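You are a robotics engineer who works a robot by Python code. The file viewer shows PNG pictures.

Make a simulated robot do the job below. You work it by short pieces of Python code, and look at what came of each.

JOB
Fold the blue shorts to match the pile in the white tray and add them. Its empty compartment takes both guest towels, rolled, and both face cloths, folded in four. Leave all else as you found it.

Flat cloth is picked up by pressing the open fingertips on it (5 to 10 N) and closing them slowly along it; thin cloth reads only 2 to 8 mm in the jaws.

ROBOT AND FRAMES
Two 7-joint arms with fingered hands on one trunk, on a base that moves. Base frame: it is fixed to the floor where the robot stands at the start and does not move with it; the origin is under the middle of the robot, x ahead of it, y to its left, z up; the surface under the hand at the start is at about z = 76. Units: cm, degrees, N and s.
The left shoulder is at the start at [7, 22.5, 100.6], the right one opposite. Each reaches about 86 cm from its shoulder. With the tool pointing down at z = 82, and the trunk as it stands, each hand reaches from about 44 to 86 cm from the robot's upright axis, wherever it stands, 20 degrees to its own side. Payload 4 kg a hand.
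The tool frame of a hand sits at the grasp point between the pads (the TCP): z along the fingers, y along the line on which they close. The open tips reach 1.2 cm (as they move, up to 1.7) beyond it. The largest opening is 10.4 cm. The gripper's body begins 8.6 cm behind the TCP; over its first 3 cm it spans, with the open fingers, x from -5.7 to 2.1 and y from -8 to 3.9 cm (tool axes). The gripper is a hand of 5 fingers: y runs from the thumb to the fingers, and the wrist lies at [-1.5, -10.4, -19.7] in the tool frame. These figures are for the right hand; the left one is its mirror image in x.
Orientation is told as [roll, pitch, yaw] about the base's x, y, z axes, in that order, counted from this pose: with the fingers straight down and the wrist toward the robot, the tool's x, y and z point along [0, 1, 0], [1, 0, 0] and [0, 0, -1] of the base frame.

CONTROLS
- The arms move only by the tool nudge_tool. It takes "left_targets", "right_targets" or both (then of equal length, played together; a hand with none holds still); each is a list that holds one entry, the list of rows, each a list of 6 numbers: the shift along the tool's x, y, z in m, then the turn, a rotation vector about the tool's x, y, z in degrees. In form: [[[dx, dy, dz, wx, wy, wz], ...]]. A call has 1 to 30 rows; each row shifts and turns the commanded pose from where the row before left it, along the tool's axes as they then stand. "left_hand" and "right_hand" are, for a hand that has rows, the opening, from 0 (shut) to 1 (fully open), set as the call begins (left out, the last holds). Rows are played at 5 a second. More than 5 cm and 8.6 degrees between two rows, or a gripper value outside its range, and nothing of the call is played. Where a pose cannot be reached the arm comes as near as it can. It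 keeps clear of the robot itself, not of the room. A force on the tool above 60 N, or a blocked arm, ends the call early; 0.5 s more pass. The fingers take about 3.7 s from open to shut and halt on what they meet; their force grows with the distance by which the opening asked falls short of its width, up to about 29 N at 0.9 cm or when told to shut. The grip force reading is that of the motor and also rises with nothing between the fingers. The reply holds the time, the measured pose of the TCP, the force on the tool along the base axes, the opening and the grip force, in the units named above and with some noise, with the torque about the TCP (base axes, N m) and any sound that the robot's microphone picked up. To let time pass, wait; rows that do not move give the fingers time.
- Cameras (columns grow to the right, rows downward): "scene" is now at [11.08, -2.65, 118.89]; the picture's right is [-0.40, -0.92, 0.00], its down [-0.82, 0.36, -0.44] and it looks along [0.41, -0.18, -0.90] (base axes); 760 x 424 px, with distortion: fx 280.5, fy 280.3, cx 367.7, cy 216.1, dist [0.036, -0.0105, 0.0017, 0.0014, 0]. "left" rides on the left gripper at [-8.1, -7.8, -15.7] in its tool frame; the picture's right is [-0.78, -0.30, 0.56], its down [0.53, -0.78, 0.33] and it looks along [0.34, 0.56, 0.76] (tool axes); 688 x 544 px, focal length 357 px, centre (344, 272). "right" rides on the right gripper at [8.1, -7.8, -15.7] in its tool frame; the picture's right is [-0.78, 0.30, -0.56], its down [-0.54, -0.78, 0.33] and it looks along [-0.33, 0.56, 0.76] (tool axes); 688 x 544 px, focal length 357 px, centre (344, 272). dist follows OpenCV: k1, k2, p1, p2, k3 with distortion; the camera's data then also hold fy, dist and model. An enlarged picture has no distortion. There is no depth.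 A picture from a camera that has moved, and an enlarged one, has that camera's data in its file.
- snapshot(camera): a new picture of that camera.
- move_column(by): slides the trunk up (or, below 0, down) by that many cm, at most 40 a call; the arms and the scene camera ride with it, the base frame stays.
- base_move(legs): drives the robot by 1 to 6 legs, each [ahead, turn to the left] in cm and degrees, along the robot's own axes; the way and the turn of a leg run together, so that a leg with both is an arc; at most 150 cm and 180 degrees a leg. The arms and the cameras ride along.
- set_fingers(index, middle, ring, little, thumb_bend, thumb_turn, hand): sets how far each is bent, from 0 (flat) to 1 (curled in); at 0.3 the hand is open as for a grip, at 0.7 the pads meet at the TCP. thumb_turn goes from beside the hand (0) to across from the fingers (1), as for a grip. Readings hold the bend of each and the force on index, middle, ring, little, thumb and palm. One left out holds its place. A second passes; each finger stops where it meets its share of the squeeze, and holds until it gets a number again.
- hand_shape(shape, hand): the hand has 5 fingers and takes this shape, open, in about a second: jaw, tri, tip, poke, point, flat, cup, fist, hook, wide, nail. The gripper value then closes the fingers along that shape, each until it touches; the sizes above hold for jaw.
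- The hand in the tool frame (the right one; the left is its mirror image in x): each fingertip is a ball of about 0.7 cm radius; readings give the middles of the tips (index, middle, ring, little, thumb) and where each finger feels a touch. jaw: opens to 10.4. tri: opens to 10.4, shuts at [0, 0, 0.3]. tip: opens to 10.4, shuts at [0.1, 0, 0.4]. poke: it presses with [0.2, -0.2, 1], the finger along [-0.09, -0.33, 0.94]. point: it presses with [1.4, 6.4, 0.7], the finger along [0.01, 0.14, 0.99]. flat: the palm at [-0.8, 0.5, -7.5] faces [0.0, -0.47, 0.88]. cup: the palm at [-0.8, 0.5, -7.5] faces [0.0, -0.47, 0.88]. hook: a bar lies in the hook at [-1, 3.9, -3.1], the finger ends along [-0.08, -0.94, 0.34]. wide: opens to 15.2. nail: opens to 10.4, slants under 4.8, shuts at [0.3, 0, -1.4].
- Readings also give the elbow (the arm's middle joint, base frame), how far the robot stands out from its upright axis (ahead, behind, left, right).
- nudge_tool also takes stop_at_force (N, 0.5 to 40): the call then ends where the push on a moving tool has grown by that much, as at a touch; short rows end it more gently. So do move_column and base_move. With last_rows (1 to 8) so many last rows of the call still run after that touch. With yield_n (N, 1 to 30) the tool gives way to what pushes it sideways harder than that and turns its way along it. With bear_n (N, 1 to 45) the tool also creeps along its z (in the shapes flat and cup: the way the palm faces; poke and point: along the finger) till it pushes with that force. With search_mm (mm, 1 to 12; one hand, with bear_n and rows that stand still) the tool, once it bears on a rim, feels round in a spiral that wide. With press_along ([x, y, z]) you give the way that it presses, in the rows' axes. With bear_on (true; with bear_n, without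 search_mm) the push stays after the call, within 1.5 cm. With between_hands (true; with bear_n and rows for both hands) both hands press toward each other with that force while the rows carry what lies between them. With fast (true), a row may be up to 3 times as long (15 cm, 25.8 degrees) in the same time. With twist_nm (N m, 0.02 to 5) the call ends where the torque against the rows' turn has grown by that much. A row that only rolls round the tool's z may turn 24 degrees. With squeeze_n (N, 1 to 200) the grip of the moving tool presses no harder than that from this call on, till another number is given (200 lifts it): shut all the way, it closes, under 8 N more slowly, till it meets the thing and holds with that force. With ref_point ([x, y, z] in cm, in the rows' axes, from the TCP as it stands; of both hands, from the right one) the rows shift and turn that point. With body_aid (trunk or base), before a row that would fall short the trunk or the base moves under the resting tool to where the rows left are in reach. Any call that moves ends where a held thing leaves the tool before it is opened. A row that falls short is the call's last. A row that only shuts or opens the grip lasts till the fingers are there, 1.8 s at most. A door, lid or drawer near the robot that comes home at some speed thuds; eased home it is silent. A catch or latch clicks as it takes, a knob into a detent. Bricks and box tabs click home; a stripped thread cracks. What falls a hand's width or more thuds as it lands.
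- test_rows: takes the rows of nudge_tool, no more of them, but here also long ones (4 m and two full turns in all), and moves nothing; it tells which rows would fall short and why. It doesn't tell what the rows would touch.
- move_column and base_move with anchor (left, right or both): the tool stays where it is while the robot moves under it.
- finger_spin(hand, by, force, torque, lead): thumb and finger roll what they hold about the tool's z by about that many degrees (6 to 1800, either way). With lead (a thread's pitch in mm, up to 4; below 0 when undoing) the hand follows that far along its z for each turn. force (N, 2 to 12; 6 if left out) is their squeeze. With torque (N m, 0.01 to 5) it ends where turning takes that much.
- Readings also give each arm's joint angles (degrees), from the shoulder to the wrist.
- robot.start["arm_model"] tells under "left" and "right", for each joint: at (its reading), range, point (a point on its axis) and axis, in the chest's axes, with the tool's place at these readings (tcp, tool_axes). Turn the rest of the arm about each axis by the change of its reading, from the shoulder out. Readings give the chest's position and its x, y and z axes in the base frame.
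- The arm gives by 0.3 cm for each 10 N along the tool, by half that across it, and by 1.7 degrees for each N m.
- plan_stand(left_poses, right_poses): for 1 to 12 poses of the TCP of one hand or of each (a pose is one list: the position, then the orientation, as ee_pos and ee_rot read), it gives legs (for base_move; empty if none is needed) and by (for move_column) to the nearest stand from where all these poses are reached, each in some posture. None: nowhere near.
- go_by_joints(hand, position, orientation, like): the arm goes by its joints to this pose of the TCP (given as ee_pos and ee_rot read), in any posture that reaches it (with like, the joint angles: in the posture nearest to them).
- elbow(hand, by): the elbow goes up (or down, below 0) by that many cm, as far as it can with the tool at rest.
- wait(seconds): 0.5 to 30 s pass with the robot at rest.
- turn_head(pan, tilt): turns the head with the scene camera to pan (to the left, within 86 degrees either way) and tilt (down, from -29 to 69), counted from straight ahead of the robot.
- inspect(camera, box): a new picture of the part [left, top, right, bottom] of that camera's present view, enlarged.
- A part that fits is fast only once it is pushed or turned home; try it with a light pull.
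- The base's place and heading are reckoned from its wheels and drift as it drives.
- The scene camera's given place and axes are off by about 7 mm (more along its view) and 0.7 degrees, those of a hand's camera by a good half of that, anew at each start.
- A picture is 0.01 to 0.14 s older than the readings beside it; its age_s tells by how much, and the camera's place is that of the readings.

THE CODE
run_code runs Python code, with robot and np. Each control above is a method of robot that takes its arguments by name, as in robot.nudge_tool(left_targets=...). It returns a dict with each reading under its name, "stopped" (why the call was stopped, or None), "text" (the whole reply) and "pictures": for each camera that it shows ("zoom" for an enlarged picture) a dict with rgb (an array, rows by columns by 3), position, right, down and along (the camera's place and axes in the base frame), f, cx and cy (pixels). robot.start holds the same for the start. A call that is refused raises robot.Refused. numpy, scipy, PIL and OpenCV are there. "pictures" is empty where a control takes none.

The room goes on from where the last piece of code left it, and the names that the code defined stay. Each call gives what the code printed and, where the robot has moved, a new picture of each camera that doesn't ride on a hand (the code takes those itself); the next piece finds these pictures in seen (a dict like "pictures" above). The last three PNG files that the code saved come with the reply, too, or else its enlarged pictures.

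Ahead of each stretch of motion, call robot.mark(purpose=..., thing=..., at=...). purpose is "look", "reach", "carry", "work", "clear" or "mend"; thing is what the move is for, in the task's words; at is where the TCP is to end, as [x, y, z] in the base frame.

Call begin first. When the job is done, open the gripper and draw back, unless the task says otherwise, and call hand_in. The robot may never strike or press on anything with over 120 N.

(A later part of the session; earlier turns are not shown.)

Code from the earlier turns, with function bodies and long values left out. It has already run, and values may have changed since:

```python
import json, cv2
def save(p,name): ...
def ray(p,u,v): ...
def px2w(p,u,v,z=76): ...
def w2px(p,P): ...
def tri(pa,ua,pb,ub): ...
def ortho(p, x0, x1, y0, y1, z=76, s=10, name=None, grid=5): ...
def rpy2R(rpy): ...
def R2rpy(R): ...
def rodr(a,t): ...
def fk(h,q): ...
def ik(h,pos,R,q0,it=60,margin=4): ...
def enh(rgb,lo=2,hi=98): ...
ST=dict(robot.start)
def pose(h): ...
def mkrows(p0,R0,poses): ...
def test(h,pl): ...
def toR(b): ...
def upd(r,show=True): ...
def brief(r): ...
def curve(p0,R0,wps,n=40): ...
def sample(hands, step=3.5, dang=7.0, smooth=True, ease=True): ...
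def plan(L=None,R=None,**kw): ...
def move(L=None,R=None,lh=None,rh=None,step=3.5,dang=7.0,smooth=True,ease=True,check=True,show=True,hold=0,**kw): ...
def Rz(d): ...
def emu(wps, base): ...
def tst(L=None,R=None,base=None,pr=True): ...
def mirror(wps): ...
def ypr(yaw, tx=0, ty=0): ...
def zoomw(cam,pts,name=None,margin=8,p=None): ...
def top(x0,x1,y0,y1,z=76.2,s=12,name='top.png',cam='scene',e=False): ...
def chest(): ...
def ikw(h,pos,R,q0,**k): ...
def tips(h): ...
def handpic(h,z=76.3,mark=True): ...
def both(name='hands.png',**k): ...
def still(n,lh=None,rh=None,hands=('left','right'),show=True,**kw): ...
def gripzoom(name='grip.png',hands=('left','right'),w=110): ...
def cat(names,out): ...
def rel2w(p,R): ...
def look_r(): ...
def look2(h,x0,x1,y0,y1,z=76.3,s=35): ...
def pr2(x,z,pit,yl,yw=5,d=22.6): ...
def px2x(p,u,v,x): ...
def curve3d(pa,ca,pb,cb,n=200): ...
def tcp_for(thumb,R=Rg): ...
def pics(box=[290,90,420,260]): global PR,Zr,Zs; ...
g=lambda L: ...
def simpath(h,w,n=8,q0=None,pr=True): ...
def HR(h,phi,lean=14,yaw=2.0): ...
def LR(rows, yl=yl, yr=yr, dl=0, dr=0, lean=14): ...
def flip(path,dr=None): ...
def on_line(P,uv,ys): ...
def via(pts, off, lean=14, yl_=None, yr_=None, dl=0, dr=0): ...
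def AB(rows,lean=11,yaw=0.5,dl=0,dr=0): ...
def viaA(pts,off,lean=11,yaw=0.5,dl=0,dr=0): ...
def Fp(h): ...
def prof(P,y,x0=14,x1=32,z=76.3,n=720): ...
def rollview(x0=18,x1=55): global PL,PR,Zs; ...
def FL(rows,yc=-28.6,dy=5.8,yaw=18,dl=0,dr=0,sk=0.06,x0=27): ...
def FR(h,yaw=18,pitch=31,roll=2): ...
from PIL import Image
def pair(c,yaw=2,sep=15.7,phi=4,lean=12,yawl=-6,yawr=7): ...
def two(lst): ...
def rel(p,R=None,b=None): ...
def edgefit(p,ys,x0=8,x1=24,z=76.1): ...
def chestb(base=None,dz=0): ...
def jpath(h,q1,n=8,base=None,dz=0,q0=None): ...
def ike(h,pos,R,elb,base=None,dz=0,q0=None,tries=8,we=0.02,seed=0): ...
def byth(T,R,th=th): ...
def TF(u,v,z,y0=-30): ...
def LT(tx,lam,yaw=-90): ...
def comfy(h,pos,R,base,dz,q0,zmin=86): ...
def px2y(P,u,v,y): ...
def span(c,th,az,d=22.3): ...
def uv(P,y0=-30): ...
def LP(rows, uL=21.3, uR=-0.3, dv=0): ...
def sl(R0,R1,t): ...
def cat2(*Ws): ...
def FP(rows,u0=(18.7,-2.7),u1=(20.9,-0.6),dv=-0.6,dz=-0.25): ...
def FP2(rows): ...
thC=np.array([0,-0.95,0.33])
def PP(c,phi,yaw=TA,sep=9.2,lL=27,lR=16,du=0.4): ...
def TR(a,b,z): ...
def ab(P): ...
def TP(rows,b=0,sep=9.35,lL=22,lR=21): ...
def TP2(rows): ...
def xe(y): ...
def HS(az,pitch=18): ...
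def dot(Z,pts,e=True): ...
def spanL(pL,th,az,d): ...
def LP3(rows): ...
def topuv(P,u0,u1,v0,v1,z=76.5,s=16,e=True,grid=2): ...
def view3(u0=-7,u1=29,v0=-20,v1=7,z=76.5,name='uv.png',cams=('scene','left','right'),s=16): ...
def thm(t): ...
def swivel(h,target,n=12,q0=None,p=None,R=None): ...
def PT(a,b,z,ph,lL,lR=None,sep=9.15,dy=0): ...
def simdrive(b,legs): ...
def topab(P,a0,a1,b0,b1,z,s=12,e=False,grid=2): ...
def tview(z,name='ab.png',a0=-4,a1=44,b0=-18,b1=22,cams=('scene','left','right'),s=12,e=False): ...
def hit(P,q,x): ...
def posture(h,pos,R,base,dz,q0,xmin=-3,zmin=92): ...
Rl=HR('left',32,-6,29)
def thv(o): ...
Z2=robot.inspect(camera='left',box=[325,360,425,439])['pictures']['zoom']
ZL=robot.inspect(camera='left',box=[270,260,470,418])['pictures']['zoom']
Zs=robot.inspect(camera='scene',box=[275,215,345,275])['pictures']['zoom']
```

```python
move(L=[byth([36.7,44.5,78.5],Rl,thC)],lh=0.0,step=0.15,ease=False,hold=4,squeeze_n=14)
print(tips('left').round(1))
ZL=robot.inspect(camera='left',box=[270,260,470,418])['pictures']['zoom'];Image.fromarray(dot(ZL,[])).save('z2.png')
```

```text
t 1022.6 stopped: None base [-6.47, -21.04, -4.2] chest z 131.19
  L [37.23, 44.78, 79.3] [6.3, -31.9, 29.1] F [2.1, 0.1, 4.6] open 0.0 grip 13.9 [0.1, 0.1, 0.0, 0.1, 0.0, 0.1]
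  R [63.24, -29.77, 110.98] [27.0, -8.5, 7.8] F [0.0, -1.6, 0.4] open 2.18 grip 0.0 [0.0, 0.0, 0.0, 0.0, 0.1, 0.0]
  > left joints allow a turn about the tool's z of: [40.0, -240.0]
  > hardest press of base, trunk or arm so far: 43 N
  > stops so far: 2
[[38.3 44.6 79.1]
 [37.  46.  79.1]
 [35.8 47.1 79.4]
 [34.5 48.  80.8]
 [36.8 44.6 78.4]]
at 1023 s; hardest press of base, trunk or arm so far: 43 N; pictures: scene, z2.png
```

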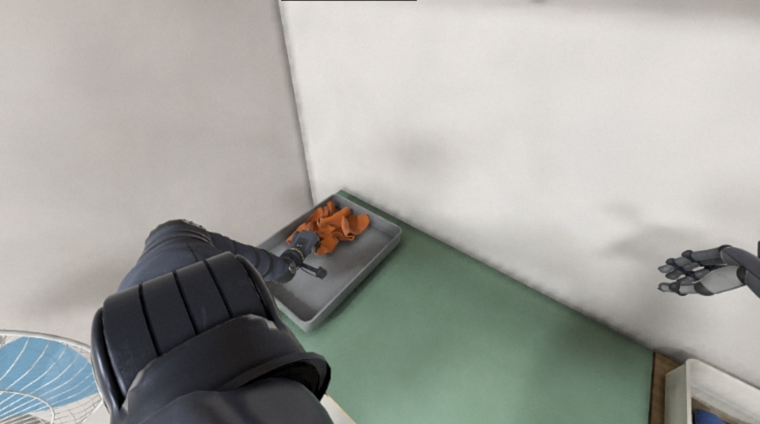

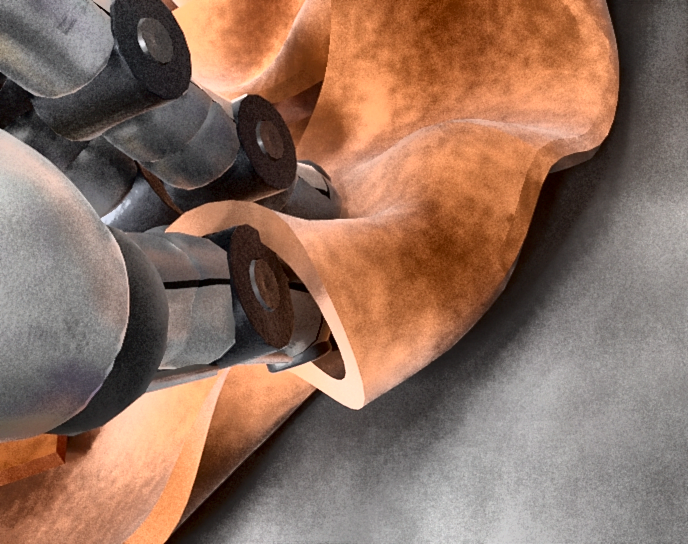

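```python
robot.mark(purpose='carry',thing='orange guest towel (out of the bin, over the table)',at=[46,-18,127])
upd(robot.move_column(by=12.5))
WL=[([45,37,101],HR('left',29,-3,26)),([50,31,113],HR('left',25,2,22)),([52,23,126],HR('left',22,5,17)),([52,8,130],HR('left',18,5,8)),([48,-16,127.5],HR('left',8,0,-8))]
simpath('left',WL);tst(L=WL)
PL=robot.snapshot(camera='left')['pictures']['left'];save(PL,'l.png');gripzoom(hands=('left',))
```

```text
t 1024.8 stopped: None base [-6.47, -21.04, -4.2] chest z 143.66
  L [37.24, 44.78, 91.78] [6.3, -31.8, 29.1] F [1.5, 0.5, 0.8] open 0.0 grip 14.0 [0.0, 0.1, 0.0, 0.0, 0.0, 0.1]
  R [63.27, -29.77, 123.41] [27.0, -8.5, 7.8] F [-0.3, -0.9, -0.6] open 2.18 grip 0.0 [0.0, 0.1, 0.0, 0.1, 0.1, 0.1]
  > hardest press of base, trunk or arm so far: 43 N
  > stops so far: 2
[ -1.3  77.6 -43.6  88.1 -31.8 -39.8 128.2] 0.0 elbow [  6.2  32.5 135.2]
[  8.6  89.  -39.5 102.6  -1.6 -34.7 104.9] 0.01 elbow [  6.8  33.5 142.1]
[ 16.6  92.1 -24.5 113.9  35.6 -43.6  72.5] 0.01 elbow [  6.7  33.5 144.6]
[ 39.3  64.5 -26.  122.7  39.4 -76.6  54. ] 0.0 elbow [ 15.6  29.3 133.2]
[  58.1   28.2  -49.4  120.2   30.7 -102.8   55.4] 0.0 elbow [ 29.6  13.  129. ]
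every row is in reach
at 1025 s; hardest press of base, trunk or arm so far: 43 N; pictures: scene, l.png, grip.png
```

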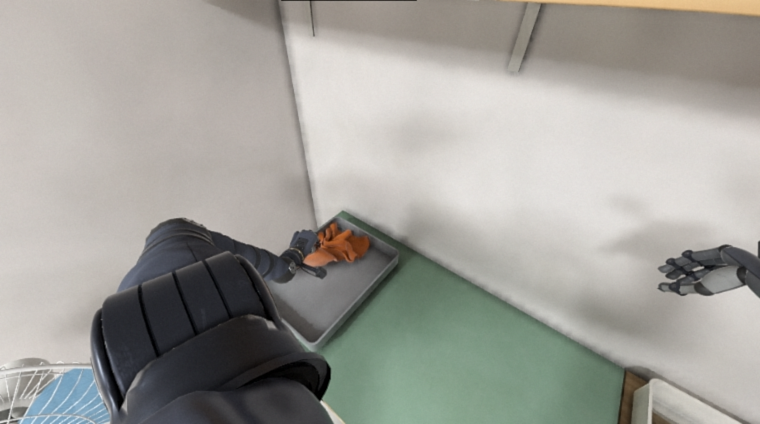

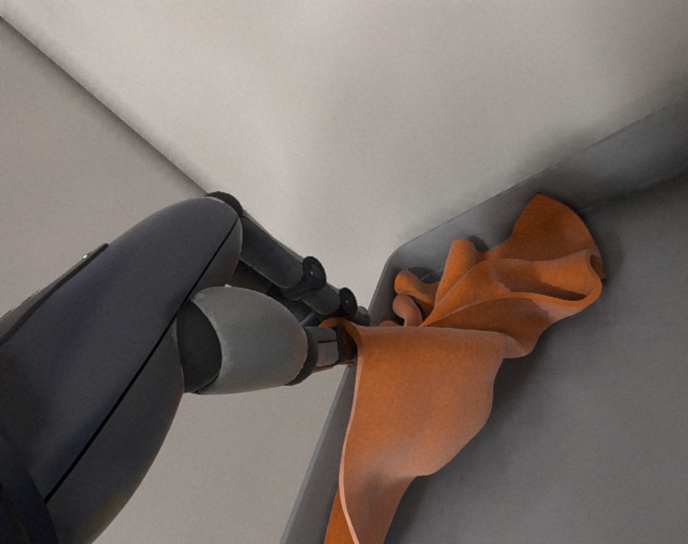

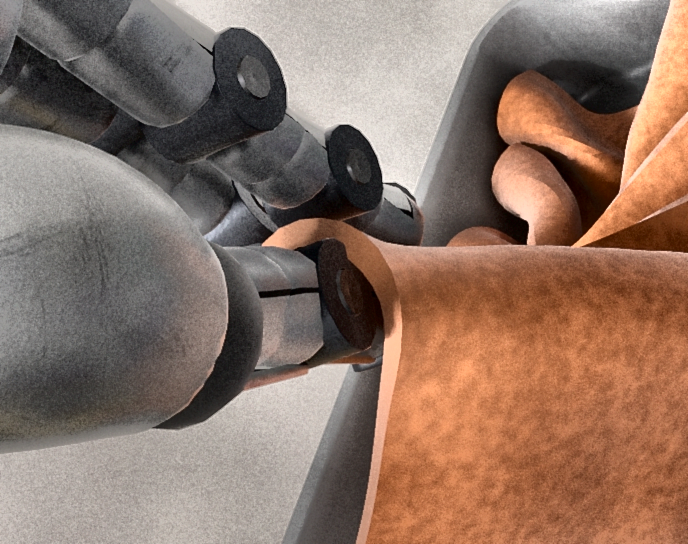

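```python
S=robot.snapshot(camera='scene')['pictures']['scene'];o=np.array(S['position']);print(o)
def wallx(y): return 77.2-0.114*y
for q in [(515,72),(530,3),(313,36),(700,12)]:
    d=ray(S,*q)
    for off in (0,22):
        t=(77.2-off-0.114*o[1]-o[0])/(d[0]+0.114*d[1]);print(q,off,(o+d*t).round(0),end=' | ')
    print()
WL=[([47,38,101],HR('left',30,-5,28)),([53,32,112],HR('left',27,-3,26)),([56,24,125],HR('left',26,0,22)),([55,8,129.5],HR('left',22,3,11)),([50,-16,127.5],HR('left',10,0,-6))]
simpath('left',WL)
for p,R in WL[2:]: print('wrist',(p+R@[1.5,-10.4,-19.7]).round(0),'cam',(p+R@[-8.1,-7.8,-15.7]).round(0))
```

```text
[  5.08 -15.11 164.95]
(515, 72) 0 [ 76.  11. 147.] | (515, 72) 22 [ 55.   3. 152.] | 
(530, 3) 0 [ 76.  12. 159.] | (530, 3) 22 [ 55.   4. 160.] | 
(313, 36) 0 [ 69.  76. 147.] | (313, 36) 22 [ 50.  49. 152.] | 
(700, 12) 0 [ 79. -12. 159.] | (700, 12) 22 [ 57. -13. 161.] | 
[  3.7  73.7 -43.8  84.3 -27.6 -40.8 120.5] 0.0 elbow [  7.   31.8 133.2]
[ 18.6  78.8 -42.7  97.2   1.  -44.7  92.3] 0.0 elbow [  8.8  32.5 136.8]
[ 34.8  78.2 -37.7 108.4  23.5 -56.9  69.4] 0.0 elbow [ 10.8  32.3 138. ]
[ 47.7  63.5 -38.8 119.3  30.7 -75.   60. ] 0.0 elbow [ 17.5  28.7 134.1]
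[ 61.4  29.6 -53.8 117.4  30.  -99.   58.7] 0.0 elbow [ 30.1  13.6 130.6]
wrist [ 39.  19. 138.] cam [ 46.  11. 136.]
wrist [ 38.   7. 144.] cam [ 43.  -2. 142.]
wrist [ 37. -13. 145.] cam [ 39. -23. 142.]
at 1025 s; hardest press of base, trunk or arm so far: 43 N; pictures: none, as the robot has not moved
```

```python
WL=[([47,38,101],HR('left',30,-5,28)),([53,32,112],HR('left',27,-3,26)),([56,24,125],HR('left',26,0,22)),([57,6,129.5],HR('left',21,3,11)),([58,-20,127.5],HR('left',9,0,-2))]
R0_=pose('right')[1];R1_=HS(14,24)
WR=[([60,-34,121],sl(R0_,R1_,0.15)),([56,-38,117.5],sl(R0_,R1_,0.35)),([51,-40,113.5],sl(R0_,R1_,0.6)),([46,-39,110],sl(R0_,R1_,0.85)),([42,-35,107],R1_)]
simpath('left',WL);simpath('right',WR);tst(L=WL,R=WR)
```

```text
[  3.7  73.7 -43.8  84.3 -27.6 -40.8 120.5] 0.0 elbow [  7.   31.8 133.2]
[ 18.6  78.8 -42.7  97.2   1.  -44.7  92.3] 0.0 elbow [  8.8  32.5 136.8]
[ 34.8  78.2 -37.7 108.4  23.5 -56.9  69.4] 0.0 elbow [ 10.8  32.3 138. ]
[ 51.3  57.2 -40.6 115.   29.4 -77.9  57.9] 0.0 elbow [ 20.3  26.5 133. ]
[ 66.7  18.6 -55.5  95.2  26.5 -93.3  55.4] 0.0 elbow [ 32.8   7.5 132.1]
[ 56.8  35.5 -57.4  91.5  45.8 -46.2  60. ] 0.0 elbow [ 21.6 -63.7 129.3]
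[ 38.1  40.5 -47.9 105.   19.6 -46.4  86. ] 0.0 elbow [ 14.7 -65.7 124. ]
[ 14.9  34.2 -36.8 114.2 -12.5 -52.6 110.2] 0.0 elbow [  6.5 -62.3 117.1]
[ -1.1  19.1 -33.7 115.2 -42.8 -59.5 129.5] 0.0 elbow [ -0.6 -53.9 112.1]
[ -8.1   7.2 -38.  109.6 -63.7 -65.1 145.3] 0.0 elbow [ -4.2 -46.8 110.9]
every row is in reach
at 1025 s; hardest press of base, trunk or arm so far: 43 N; pictures: scene
```

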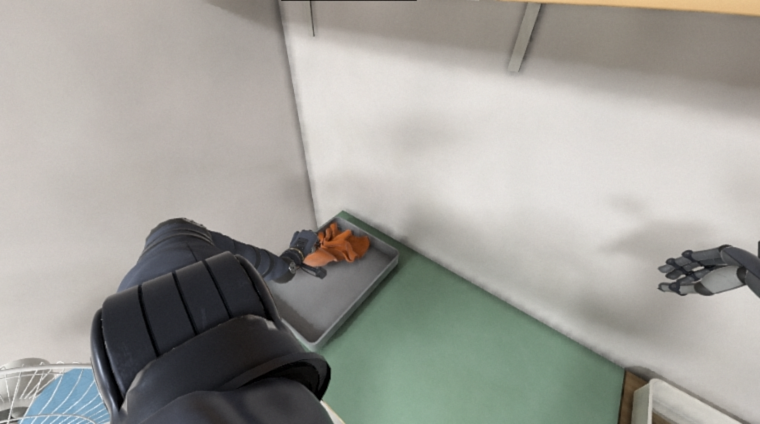

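```python
R1_=HS(20,24)
WR=[([60,-34,121],sl(R0_,R1_,0.15)),([56,-38,117.5],sl(R0_,R1_,0.35)),([52,-40,113.5],sl(R0_,R1_,0.6)),([48,-39.5,110.5],sl(R0_,R1_,0.85)),([45,-36,108],R1_)]
move(L=WL,R=WR,rh=0.28,step=3.5)
upd(robot.turn_head(pan=0,tilt=48),False)
print(ST['left_joint angles'],ST['right_joint angles'])
both()
Zs=zoomw('scene',[[45,-8,78],[45,-34,78],[66,-8,130],[66,-34,130]]);Image.fromarray(enh(Zs['rgb'])).save('z.png')
```

```text
t 1031.2 stopped: None base [-6.47, -21.04, -4.2] chest z 143.78
  L [58.01, -20.06, 127.62] [0.1, -9.3, -2.0] F [-1.0, 1.9, 2.3] open 0.0 grip 13.8 [0.0, 0.1, 0.0, 0.0, 0.0, 0.0]
  R [44.94, -35.97, 108.05] [66.0, -0.1, -70.2] F [-0.2, 0.3, 2.3] open 2.88 grip 0.1 [0.0, 0.0, 0.0, 0.0, 0.0, 0.0]
  > left joints allow a turn about the tool's z of: [140.0, -40.0]
  > right joints allow a turn about the tool's z of: [60.0, -350.0]
  > hardest press of base, trunk or arm so far: 43 N
  > stops so far: 2
[66.8, 18.8, -55.9, 95.4, 26.3, -93.1, 55.8] [-3.8, 11.5, -36.1, 110.2, -54.2, -60.4, 140.7]
at 1035 s; hardest press of base, trunk or arm so far: 43 N; pictures: scene, hands.png, z.png
```

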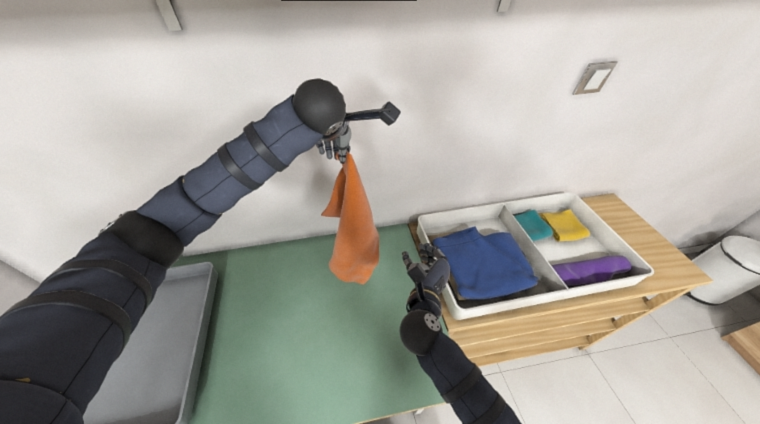

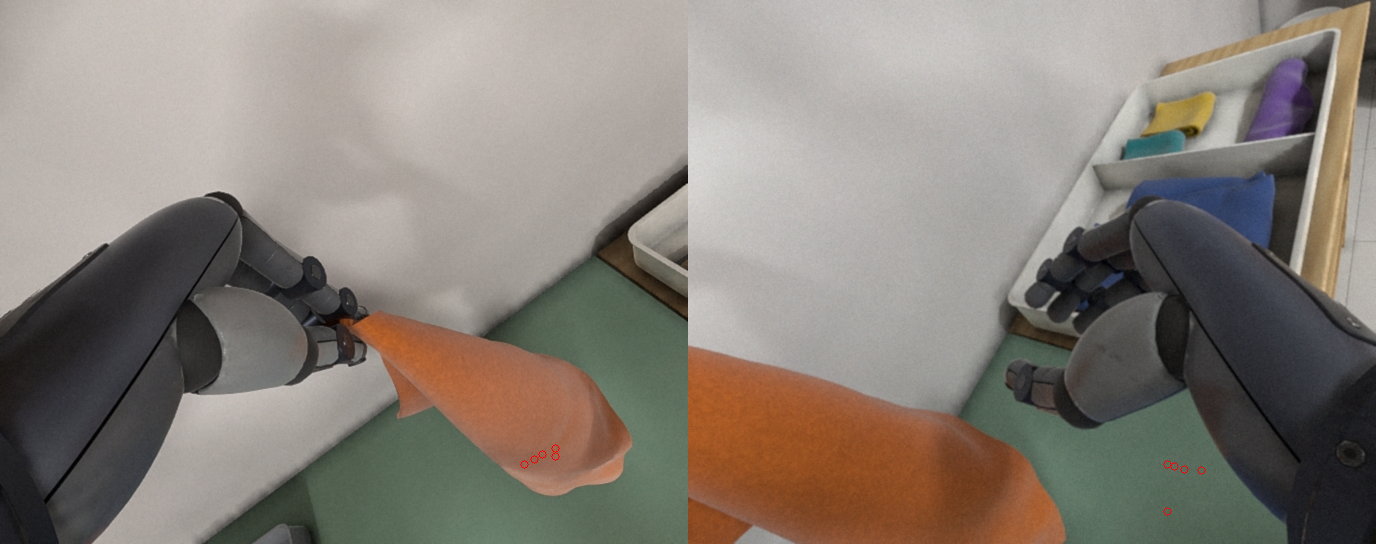

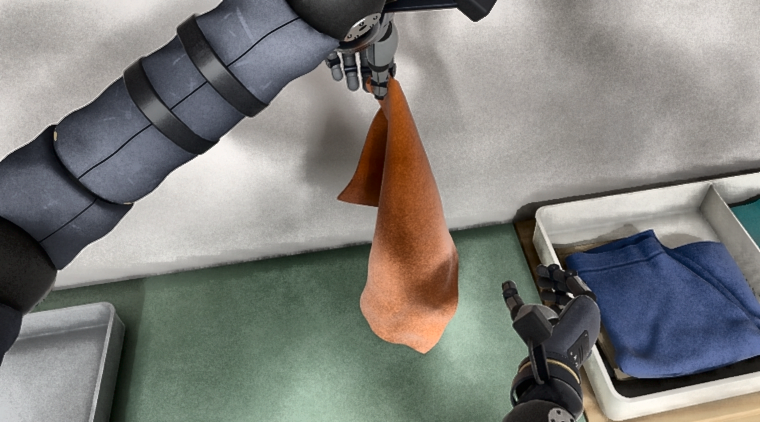

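```python
ZL=robot.inspect(camera='left',box=[300,280,480,422])['pictures']['zoom'];Image.fromarray(enh(ZL['rgb'])).save('l.png')
ZS=robot.inspect(camera='scene',box=[300,140,400,230])['pictures']['zoom'];Image.fromarray(cv2.resize(enh(ZS['rgb']),None,fx=1.6,fy=1.6,interpolation=cv2.INTER_CUBIC)).save('z.png')
ZL2=robot.inspect(camera='left',box=[370,300,660,530])['pictures']['zoom'];Image.fromarray(enh(ZL2['rgb'])).save('z2.png')
PL=robot.snapshot(camera='left')['pictures']['left']
r=tri(Zs,(338,198),PL,(399,417));print('B',r[0].round(1),r[1],np.linalg.norm(r[0]-pose('left')[0]))
```

```text
B [ 60.3 -13.3 108.4] 1.0522214608401863 20.40600598792079
at 1040 s; hardest press of base, trunk or arm so far: 43 N; pictures: l.png, z.png, z2.png
```

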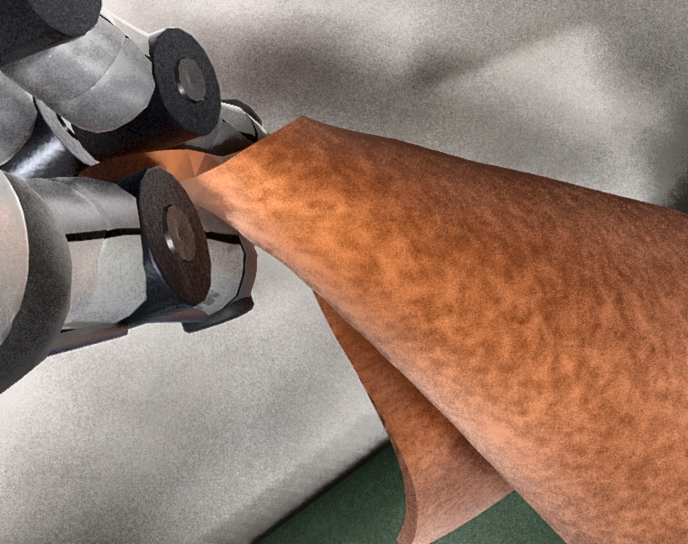

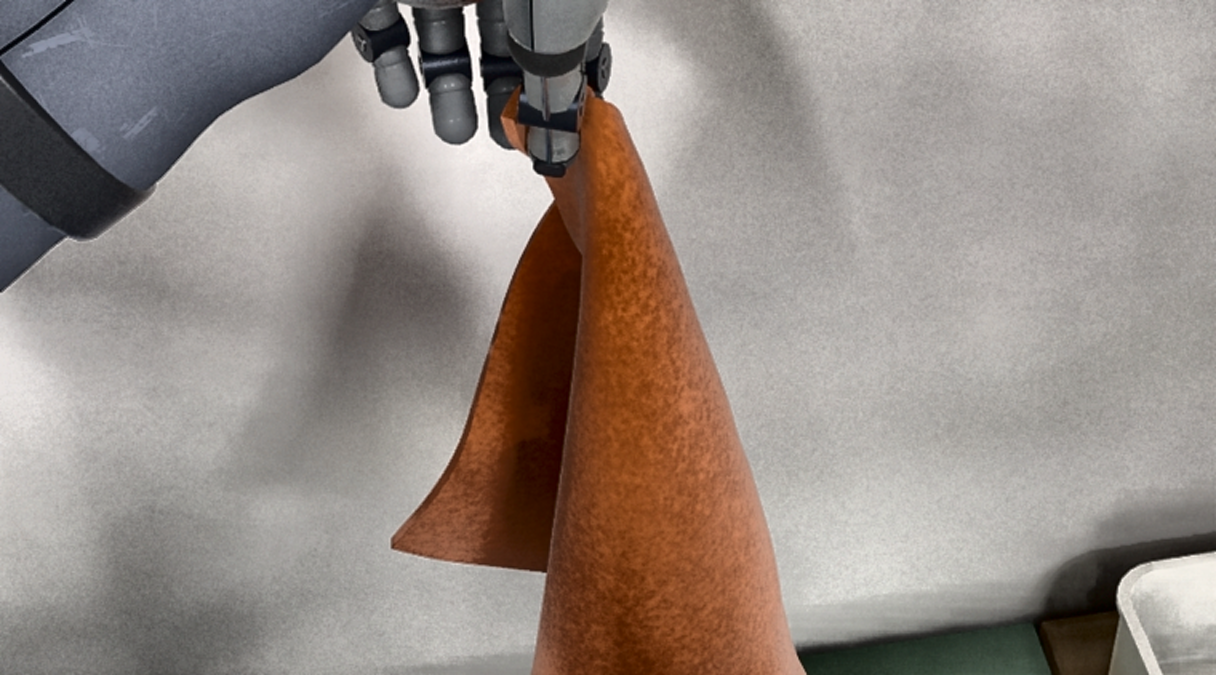

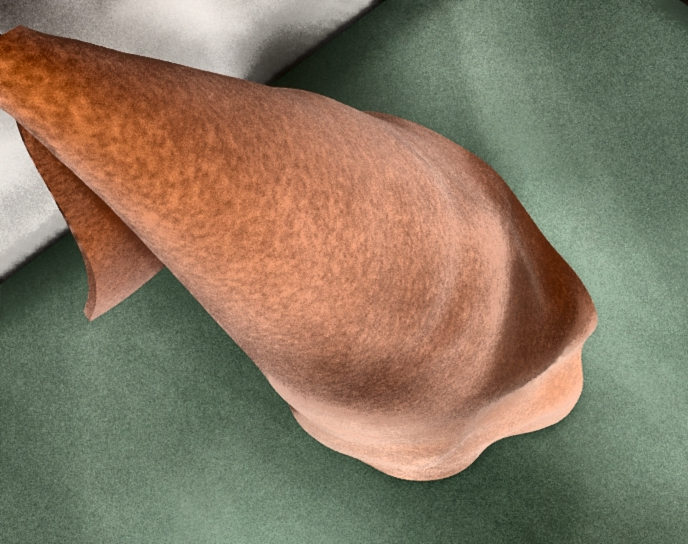

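```python
for ln in (0,15,30):
    print('lean',ln)
    WL=[([56,-18,127.5],HR('left',5,ln/3,-45)),([53,-15,127.5],HR('left',0,ln*2/3,-90)),([50,-12,127.5],HR('left',-8,ln,-135))]
    simpath('left',WL);tst(L=WL)
    p,R=WL[-1];print('wrist',(p+R@[1.5,-10.4,-19.7]).round(0),'cam',(p+R@[-8.1,-7.8,-15.7]).round(0))
for al in (70,90,110):
    WR=[([47,-33,106],HS(al/2+10,24)),([52,-24,104],HS(al,24)),([52,-18,104],HS(al,24))]
    print('alpha',al);simpath('right',WR);tst(R=WR)
```

```text
lean 0
[ 65.8  29.5 -49.9  93.2  61.1 -75.4   9.4] 0.0 elbow [ 31.   13.6 132.9]
[ 69.9  28.2 -48.3  77.8  90.4 -89.  -42.8] 0.0 elbow [ 32.   12.8 134.8]
[  76.    23.8  -54.4   69.9   97.3 -111.   -81.5] 0.0 elbow [ 33.6  10.2 137.4]
every row is in reach
wrist [ 56.  -8. 148.] cam [ 48.  -2. 144.]
lean 15
[ 64.9  29.2 -47.6  90.6  65.3 -75.2   7.8] 0.0 elbow [ 30.9  13.5 132.5]
[ 71.7  23.5 -47.1  66.6  93.5 -96.  -43.1] 0.0 elbow [ 33.   10.3 135.4]
[  89.3   18.4  -80.4   53.8  113.8 -111.   -82.2] 0.0 elbow [ 35.    6.8 143.8]
every row is in reach
wrist [ 60. -11. 147.] cam [ 51.  -6. 146.]
lean 30
[ 63.9  28.8 -45.3  87.8  69.4 -75.3   6.1] 0.0 elbow [ 30.8  13.3 132. ]
[  74.    18.6  -46.2   53.8   95.7 -102.7  -43.8] 0.0 elbow [ 34.    7.5 136.4]
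[ 104.     1.4 -139.1   34.1  160.  -111.   -96. ] 0.39 elbow [ 34.8  -2.2 150.3]
every row is in reach
wrist [ 64. -14. 145.] cam [ 54.  -9. 146.]
alpha 70
[  3.8  25.6 -40.1 105.9 -34.1 -38.3 136.1] 0.0 elbow [  1.6 -57.4 113.6]
[ 27.3  25.6 -58.8  85.2 -14.1 -16.  129. ] 0.0 elbow [ 13.  -58.  117.2]
[ 27.1  17.2 -59.   82.1 -17.4 -20.1 127.9] 0.01 elbow [ 14.  -53.4 115.7]
every row is in reach
alpha 90
[  8.3  32.9 -43.4 104.6 -24.5 -28.8 133.5] 0.0 elbow [  3.4 -61.3 115.8]
[ 47.4  29.9 -82.2  72.9  -1.7   8.3 131.5] 0.0 elbow [ 19.9 -60.5 123.9]
[ 46.8  22.7 -81.8  71.3  -2.4   2.9 130.7] 0.01 elbow [ 21.2 -56.8 122.7]
every row is in reach
alpha 110
[ 15.3  39.4 -49.5 101.5 -15.2 -18.4 131. ] 0.0 elbow [  5.8 -64.5 118.6]
[ 58.4  21.8 -95.6  50.9  -4.7  38.3 138.1] 0.01 elbow [ 24.9 -56.5 127.2]
[ 58.3  15.5 -95.9  49.9  -4.7  33.2 138.9] 0.01 elbow [ 25.9 -53.1 126.6]
every row is in reach
at 1042 s; hardest press of base, trunk or arm so far: 43 N; pictures: scene
```

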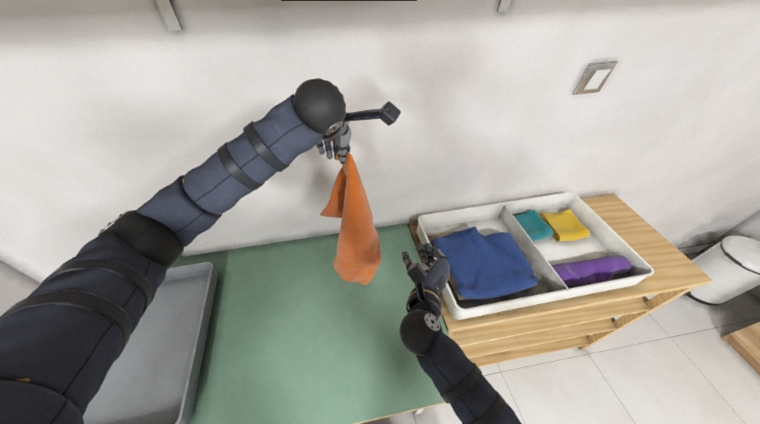

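```python
robot.mark(purpose='reach',thing='orange guest towel, second corner',at=[52,-19,106])
WL=[([56,-18,127.5],HR('left',5,2,-45)),([53,-15,127.3],HR('left',0,3,-90)),([50,-12,127],HR('left',-5,3,-132))]
WR=[([46,-36,107.3],HS(35,24)),([48,-35.5,106.6],HS(52,24)),([51,-34,106],HS(70,24))]
move(L=WL,R=WR,step=3,dang=7)
print(ST['left_joint angles'],ST['right_joint angles'])
upd(robot.wait(seconds=1.0),False)
both()
Zs=zoomw('scene',[[42,-4,80],[42,-34,80],[64,-4,128],[64,-34,128]]);Image.fromarray(enh(Zs['rgb'])).save('z.png')
```

```text
t 1046.6 stopped: None base [-6.47, -21.04, -4.2] chest z 143.79
  L [50.04, -12.01, 127.11] [-3.4, 4.7, -132.0] F [0.8, -0.2, 1.3] open 0.0 grip 14.0 [0.0, 0.1, 0.1, 0.0, 0.0, 0.1]
  R [50.98, -34.0, 105.99] [66.0, 0.1, -19.8] F [0.7, 0.8, 1.7] open 2.88 grip 0.2 [0.1, 0.0, 0.0, 0.1, 0.0, 0.0]
  > left joints allow a turn about the tool's z of: [80.0, -250.0]
  > right joints allow a turn about the tool's z of: [190.0, -120.0]
  > hardest press of base, trunk or arm so far: 43 N
  > stops so far: 2
[79.3, 24.4, -61.5, 65.2, 104.4, -108.3, -80.3] [27.8, 40.9, -58.5, 91.5, -6.5, -9.2, 129.8]
at 1050 s; hardest press of base, trunk or arm so far: 43 N; pictures: scene, hands.png, z.png
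```

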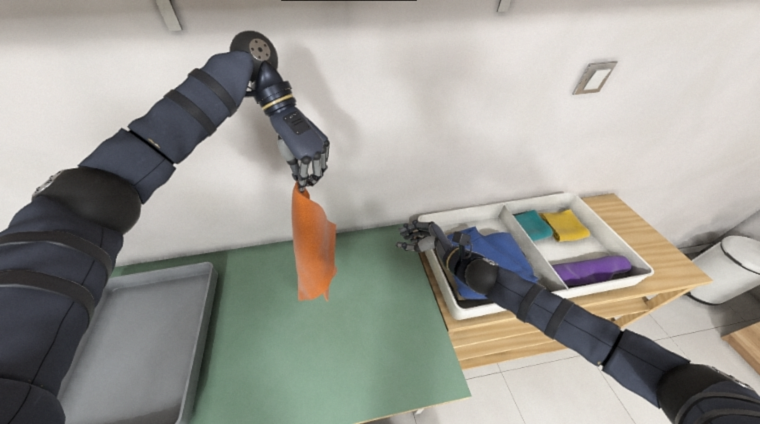

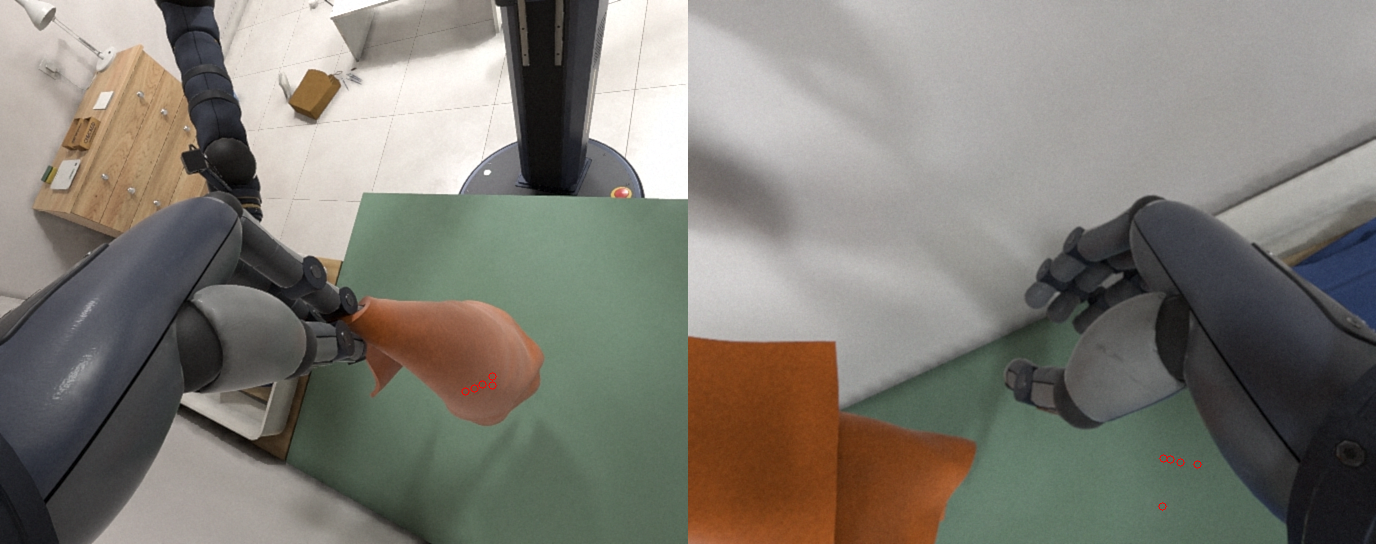

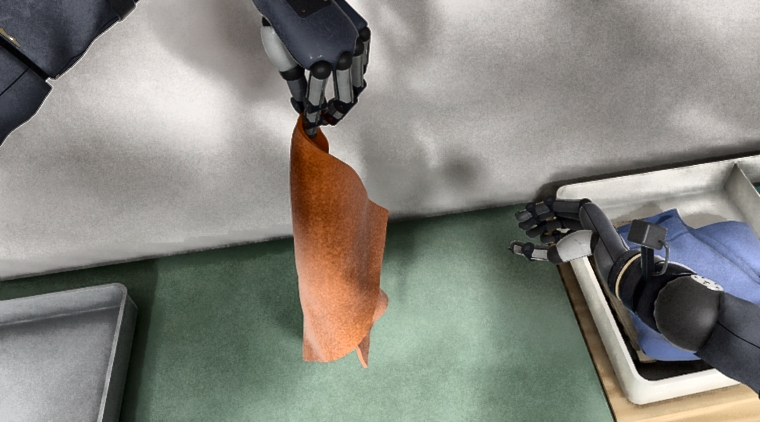

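```python
PL=robot.snapshot(camera='left')['pictures']['left'];PR=robot.snapshot(camera='right')['pictures']['right']
ZS=robot.inspect(camera='scene',box=[280,180,370,270])['pictures']['zoom'];ZL=robot.inspect(camera='left',box=[340,310,460,420])['pictures']['zoom'];ZR=robot.inspect(camera='right',box=[0,290,300,544])['pictures']['zoom']
for n_,Z_ in (('z.png',ZS),('l.png',ZL),('z2.png',ZR)): Image.fromarray(enh(Z_['rgb'])).save(n_)
for a,b in (((Zs,(388,210)),(PR,(148,342))),((PL,(375,396)),(PR,(148,342))),((Zs,(388,210)),(PL,(375,396)))):
    r=tri(*a,*b);print(r[0].round(1),r[1].round(2),np.linalg.norm(r[0]-pose('left')[0]).round(1))
print(ZS['rgb'].shape,ZL['rgb'].shape,ZR['rgb'].shape,ZL['position'],ZR['position'])
```

```text
[ 55.3 -17.9 107. ] 0.21 21.6
[ 55.6 -17.6 106.9] 0.07 21.7
[ 55.7 -17.8 106.3] 0.02 22.3
(422, 760, 3) (544, 688, 3) (544, 688, 3) [ 49.01  -2.36 143.82] [ 39.91 -41.74 119.77]
at 1054 s; hardest press of base, trunk or arm so far: 43 N; pictures: z.png, l.png, z2.png
```

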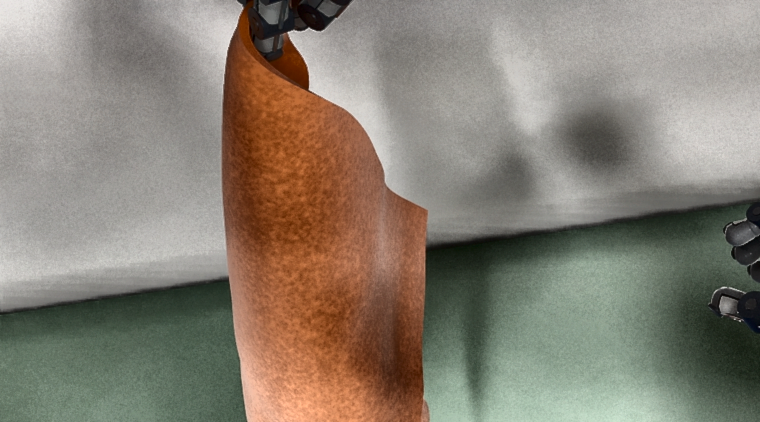

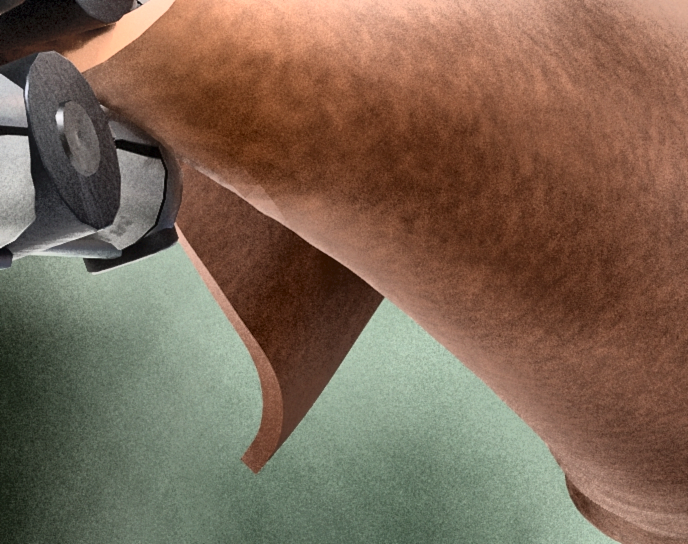

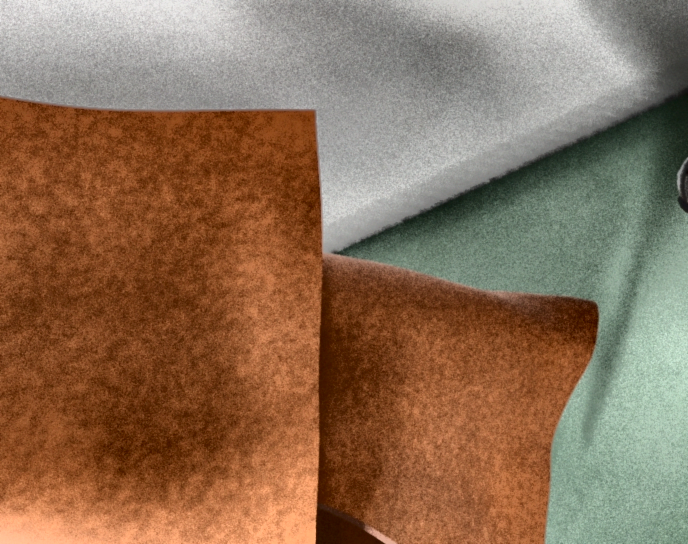

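```python
h1=curve3d(ZL,[(250,466),(272,420),(266,372),(232,306),(182,234)],ZR,[(316,110),(200,110),(100,108),(0,98),(-200,70),(-400,30)]);print(h1.round(1))
h2=curve3d(ZL,[(260,472),(290,432),(320,390),(350,345),(383,298)],ZR,[(316,110),(322,250),(320,400),(317,544),(315,700)]);print(h2.round(1))
print(curve3d(ZS,[(428,209),(426,260),(425,320),(422,400)],ZR,[(316,110),(322,250),(320,400),(317,544),(315,700)]).round(1))
print(curve3d(ZS,[(428,209),(405,197),(386,183)],ZR,[(316,110),(200,110),(100,108),(0,98),(-200,70)]).round(1))
```

```text
[[ 56.1 -16.8 106.5   0. ]
 [ 54.5 -15.4 110.    0. ]
 [ 53.4 -15.  112.1   0. ]
 [ 52.4 -15.  114.5   0. ]
 [ 51.4 -15.5 116.4   0. ]]
[[ 56.2 -16.6 106.4   0. ]
 [ 55.2 -16.5 105.8   0. ]
 [ 54.2 -16.4 105.2   0. ]
 [ 53.1 -16.4 104.6   0. ]
 [ 51.9 -16.3 103.9   0. ]]
[[ 56.  -17.1 106.8   0.3]
 [ 53.7 -16.9 105.3   0. ]
 [ 50.7 -16.7 103.7   0. ]
 [ 46.8 -16.4 101.6   0. ]]
[[ 54.8 -17.3 108.4   0. ]
 [ 53.9 -16.3 110.6   0. ]
 [ 52.9 -15.5 112.9   0. ]]
at 1054 s; hardest press of base, trunk or arm so far: 43 N; pictures: none, as the robot has not moved
```

```python
for ph,ln,pos in ((-5,3,[46,-12,126.5]),(-15,0,[46,-12,126.5]),(-15,-10,[46,-12,126.5]),(-25,-5,[48,-12,126.5])):
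    print(ph,ln,pos)
    WL=[(np.array(pos)*.5+np.array([50,-12,127])*.5,HR('left',(ph-5)/2,ln,-157)),(pos,HR('left',ph,ln,-182)),(pos,HR('left',ph,ln,-200))]
    simpath('left',WL);tst(L=WL)
for al,pt in ((105,24),(120,24),(120,10)):
    WR=[([50,-27,108],HS(al-15,pt)),([47,-22,108],HS(al,pt)),([45,-17,108],HS(al,pt))]
    print('alpha',al,pt);simpath('right',WR);tst(R=WR)
```

```text
-5 3 [46, -12, 126.5]
[  87.    23.6  -77.6   66.3  113.8 -111.  -101.5] 0.0 elbow [ 34.3   9.8 142.6]
[  96.1   22.   -94.7   71.1  120.6 -111.  -123.1] 0.02 elbow [ 34.4   8.8 147. ]
[ 101.9   18.8 -104.2   72.6  121.2 -111.  -140.6] 0.01 elbow [ 34.4   7.1 149.9]
every row is in reach
-15 0 [46, -12, 126.5]
[  82.6   25.5  -69.2   73.3  105.8 -111.   -98.9] 0.02 elbow [ 33.8  10.9 140.5]
[  87.8   27.1  -78.7   82.8  106.5 -111.  -117.1] 0.01 elbow [ 33.7  11.7 143. ]
[  93.    26.3  -86.6   83.6  107.7 -111.  -134.5] 0.01 elbow [ 33.8  11.2 145.5]
every row is in reach
-15 -10 [46, -12, 126.5]
[  76.3   29.1  -59.7   79.3  103.1 -108.6 -102.6] 0.01 elbow [ 32.6  13.  137.8]
[  81.    30.3  -68.4   84.9  105.  -111.  -122.4] 0.02 elbow [ 32.8  13.5 139.9]
[  88.4   29.4  -79.8   83.   108.9 -111.  -141.2] 0.01 elbow [ 33.3  12.9 143.3]
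every row is in reach
-25 -5 [48, -12, 126.5]
[  79.    26.8  -63.    78.    98.9 -109.8 -100.5] 0.02 elbow [ 33.3  11.7 138.9]
[  79.7   29.1  -65.9   88.9   93.5 -111.  -119.4] 0.01 elbow [ 32.9  12.9 139.3]
[  83.5   29.9  -71.6   88.7   95.6 -111.  -137.5] 0.01 elbow [ 33.   13.2 141.1]
every row is in reach
alpha 105 24
[ 50.8  39.  -84.8  85.1   1.1   4.9 132.7] 0.0 elbow [ 18.5 -64.9 126.9]
[ 59.5  33.2 -96.5  79.9  -0.5  16.5 136.1] 0.02 elbow [ 22.4 -62.3 129. ]
[ 57.6  29.2 -95.6  83.6  -0.7   8.8 135.1] 0.01 elbow [ 23.  -60.4 127.7]
every row is in reach
alpha 120 24
[ 61.   34.5 -96.2  71.6  -2.5  26.3 139.1] 0.0 elbow [ 22.4 -63.  129.9]
[  64.6   26.1 -101.4   64.5   -6.1   38.4  141. ] 0.02 elbow [ 25.4 -58.9 130.4]
[  64.    23.2 -101.8   69.4   -6.1   30.5  141.4] 0.01 elbow [ 26.  -57.4 129.8]
every row is in reach
alpha 120 10
[ 50.1  30.3 -82.5  60.9  -3.3  40.4 140.1] 0.0 elbow [ 20.7 -60.8 125.1]
[ 54.5  21.7 -88.5  52.1  -7.7  52.8 143.4] 0.02 elbow [ 23.8 -56.4 125.6]
[ 53.2  19.8 -88.9  58.2  -8.   44.6 143.1] 0.01 elbow [ 23.8 -55.3 124.8]
every row is in reach
at 1054 s; hardest press of base, trunk or arm so far: 43 N; pictures: scene
```

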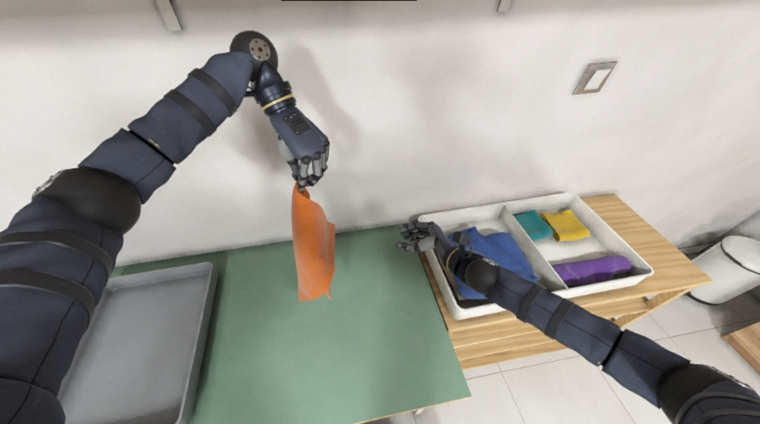

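```python
WL=[([49,-12,126.8],HR('left',-10,-1,-168)),([48,-12,126.5],HR('left',-14,-5,-204))]
WR=[([48,-31.5,106.8],HS(74,24)),([45,-29,107.5],HS(78,24))]
move(L=WL,R=WR,step=3,dang=6)
print(ST['left_joint angles'],ST['right_joint angles'])
upd(robot.wait(seconds=1.0),False)
both()
Zs=zoomw('scene',[[38,-6,98],[38,-32,98],[54,-6,118],[54,-32,118]]);Image.fromarray(enh(Zs['rgb'])).save('z.png')
```

```text
t 1057.2 stopped: None base [-6.47, -21.04, -4.2] chest z 143.68
  L [47.96, -12.01, 126.43] [5.1, 14.2, 155.7] F [-1.9, 0.2, 3.1] open 0.0 grip 13.9 [0.0, 0.0, 0.0, 0.0, 0.1, 0.0]
  R [45.02, -29.04, 107.53] [66.0, 0.1, -12.2] F [1.0, 0.9, 1.3] open 2.88 grip 0.1 [0.0, 0.1, 0.0, 0.0, 0.0, 0.0]
  > left joints allow a turn about the tool's z of: [30.0, -140.0]
  > right joints allow a turn about the tool's z of: [190.0, -360.0]
  > hardest press of base, trunk or arm so far: 43 N
  > stops so far: 2
[97.6, 25.2, -94.2, 77.0, 112.9, -107.7, -148.1] [27.4, 43.7, -63.5, 102.2, -6.3, -12.1, 128.4]
at 1060 s; hardest press of base, trunk or arm so far: 43 N; pictures: scene, hands.png, z.png
```

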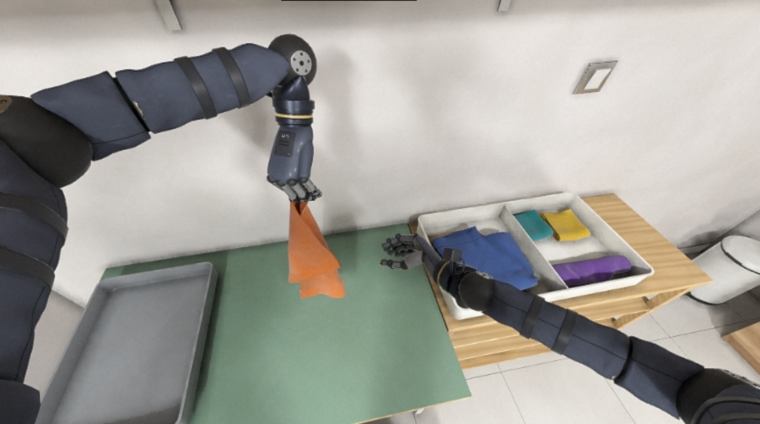

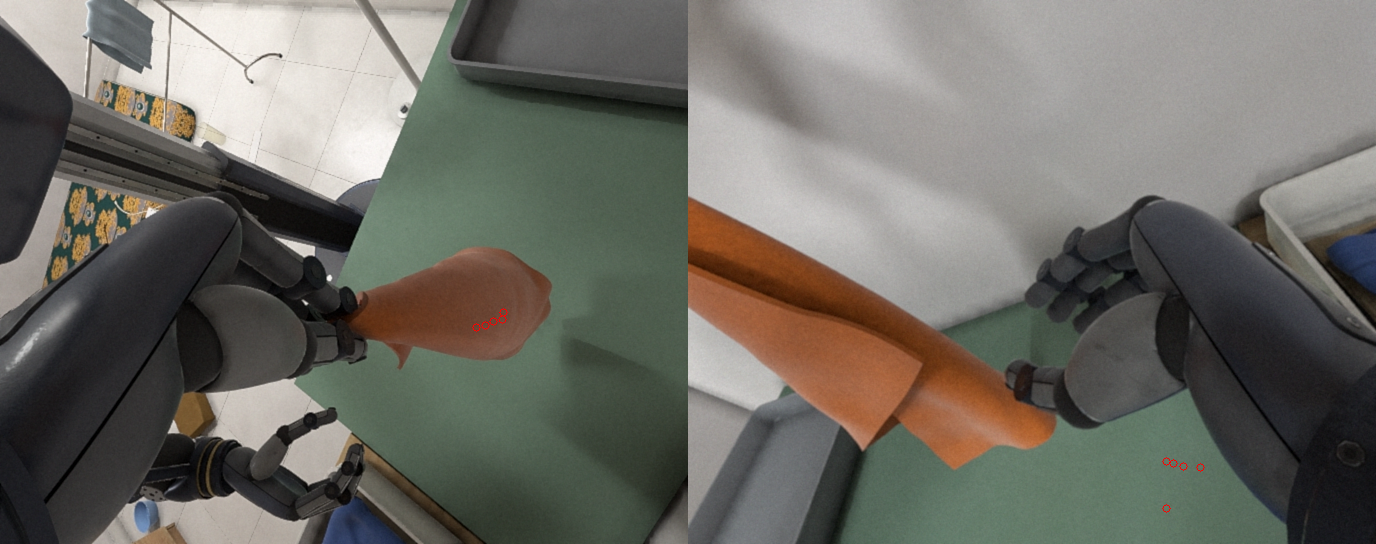

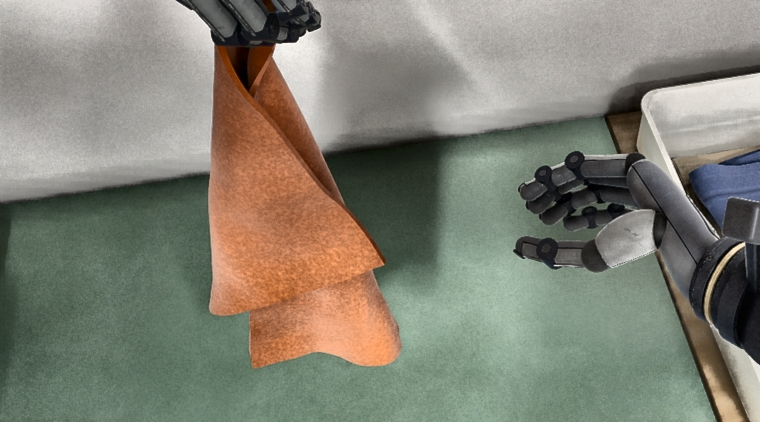

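```python
PL=robot.snapshot(camera='left')['pictures']['left'];PR=robot.snapshot(camera='right')['pictures']['right']
tp=tips('right');print(tp.round(1))
for nm,P_ in (('scene',Zs),('right',PR),('left',PL)): print(nm,w2px(P_,tp[4]).round(),w2px(P_,tp[0]).round())
for a,b in (((Zs,(384,264)),(PR,(233,362))),((PL,(401,368)),(PR,(233,362))),((Zs,(384,264)),(PL,(401,368)))):
    r=tri(*a,*b);print(r[0].round(1),r[1].round(2))
for a,b in (((Zs,(526,246)),(PR,(331,373))),((PL,(328,414)),(PR,(331,373))),((Zs,(526,246)),(PL,(328,414)))):
    r=tri(*a,*b);print('thumb',r[0].round(1),r[1].round(2))
print(curve3d(Zs,[(384,264),(365,232),(340,203),(300,160)],PR,[(233,362),(190,335),(130,313),(60,290),(0,265)]).round(1))
print(curve3d(Zs,[(384,264),(355,276),(330,286),(270,304),(215,315)],PR,[(233,362),(210,400),(177,449)]).round(1))
```

```text
[[ 47.4 -28.9 107.8]
 [ 47.2 -29.6 106.4]
 [ 46.9 -30.6 105. ]
 [ 46.7 -32.3 104.2]
 [ 42.9 -28.3 107.4]]
scene [522. 249.] [524. 194.]
right [324. 377.] [340. 299.]
left [334. 414.] [357. 449.]
[ 45.5 -18.4 104.5] 2.23
[ 46.  -19.3 105.8] 0.08
[ 45.2 -19.1 103.8] 1.93
thumb [ 43.2 -28.6 107.3] 0.05
thumb [ 42.6 -28.8 107.8] 0.56
thumb [ 42.6 -28.4 108.2] 0.17
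[[ 45.5 -18.4 104.5   2.2]
 [ 47.3 -16.9 104.2   0. ]
 [ 48.1 -15.3 107.1   0. ]
 [ 47.4 -13.3 113.4   0. ]]
[[ 43.4 -18.4 105.9   0. ]
 [ 43.4 -16.2 104.4   0. ]
 [ 43.5 -14.2 103.1   0. ]
 [ 44.4  -9.2  99.5   0. ]
 [ 45.9  -4.1  95.7   0. ]]
at 1060 s; hardest press of base, trunk or arm so far: 43 N; pictures: none, as the robot has not moved
```

```python
upd(robot.wait(seconds=2.0),False)
box=[270,225,450,325]
Zs=robot.inspect(camera='scene',box=box)['pictures']['zoom'];ZR=robot.inspect(camera='right',box=[130,260,380,458])['pictures']['zoom'];ZL=robot.inspect(camera='left',box=[300,320,490,470])['pictures']['zoom']
for n_,Z_ in (('z.png',Zs),('l.png',ZL),('z2.png',ZR)): Image.fromarray(enh(Z_['rgb'])).save(n_)
tp=tips('right')
for nm,P_ in (('scene',Zs),('right',ZR),('left',ZL)): print(nm,w2px(P_,tp[4]).round(),w2px(P_,tp[0]).round(),P_.get('age_s'))
```

```text
scene [474. 161.] [476.  90.] 0.042
right [534. 323.] [579. 108.] 0.021
left [124. 341.] [207. 467.] 0.017
at 1063 s; hardest press of base, trunk or arm so far: 43 N; pictures: scene, z.png, l.png, z2.png
```

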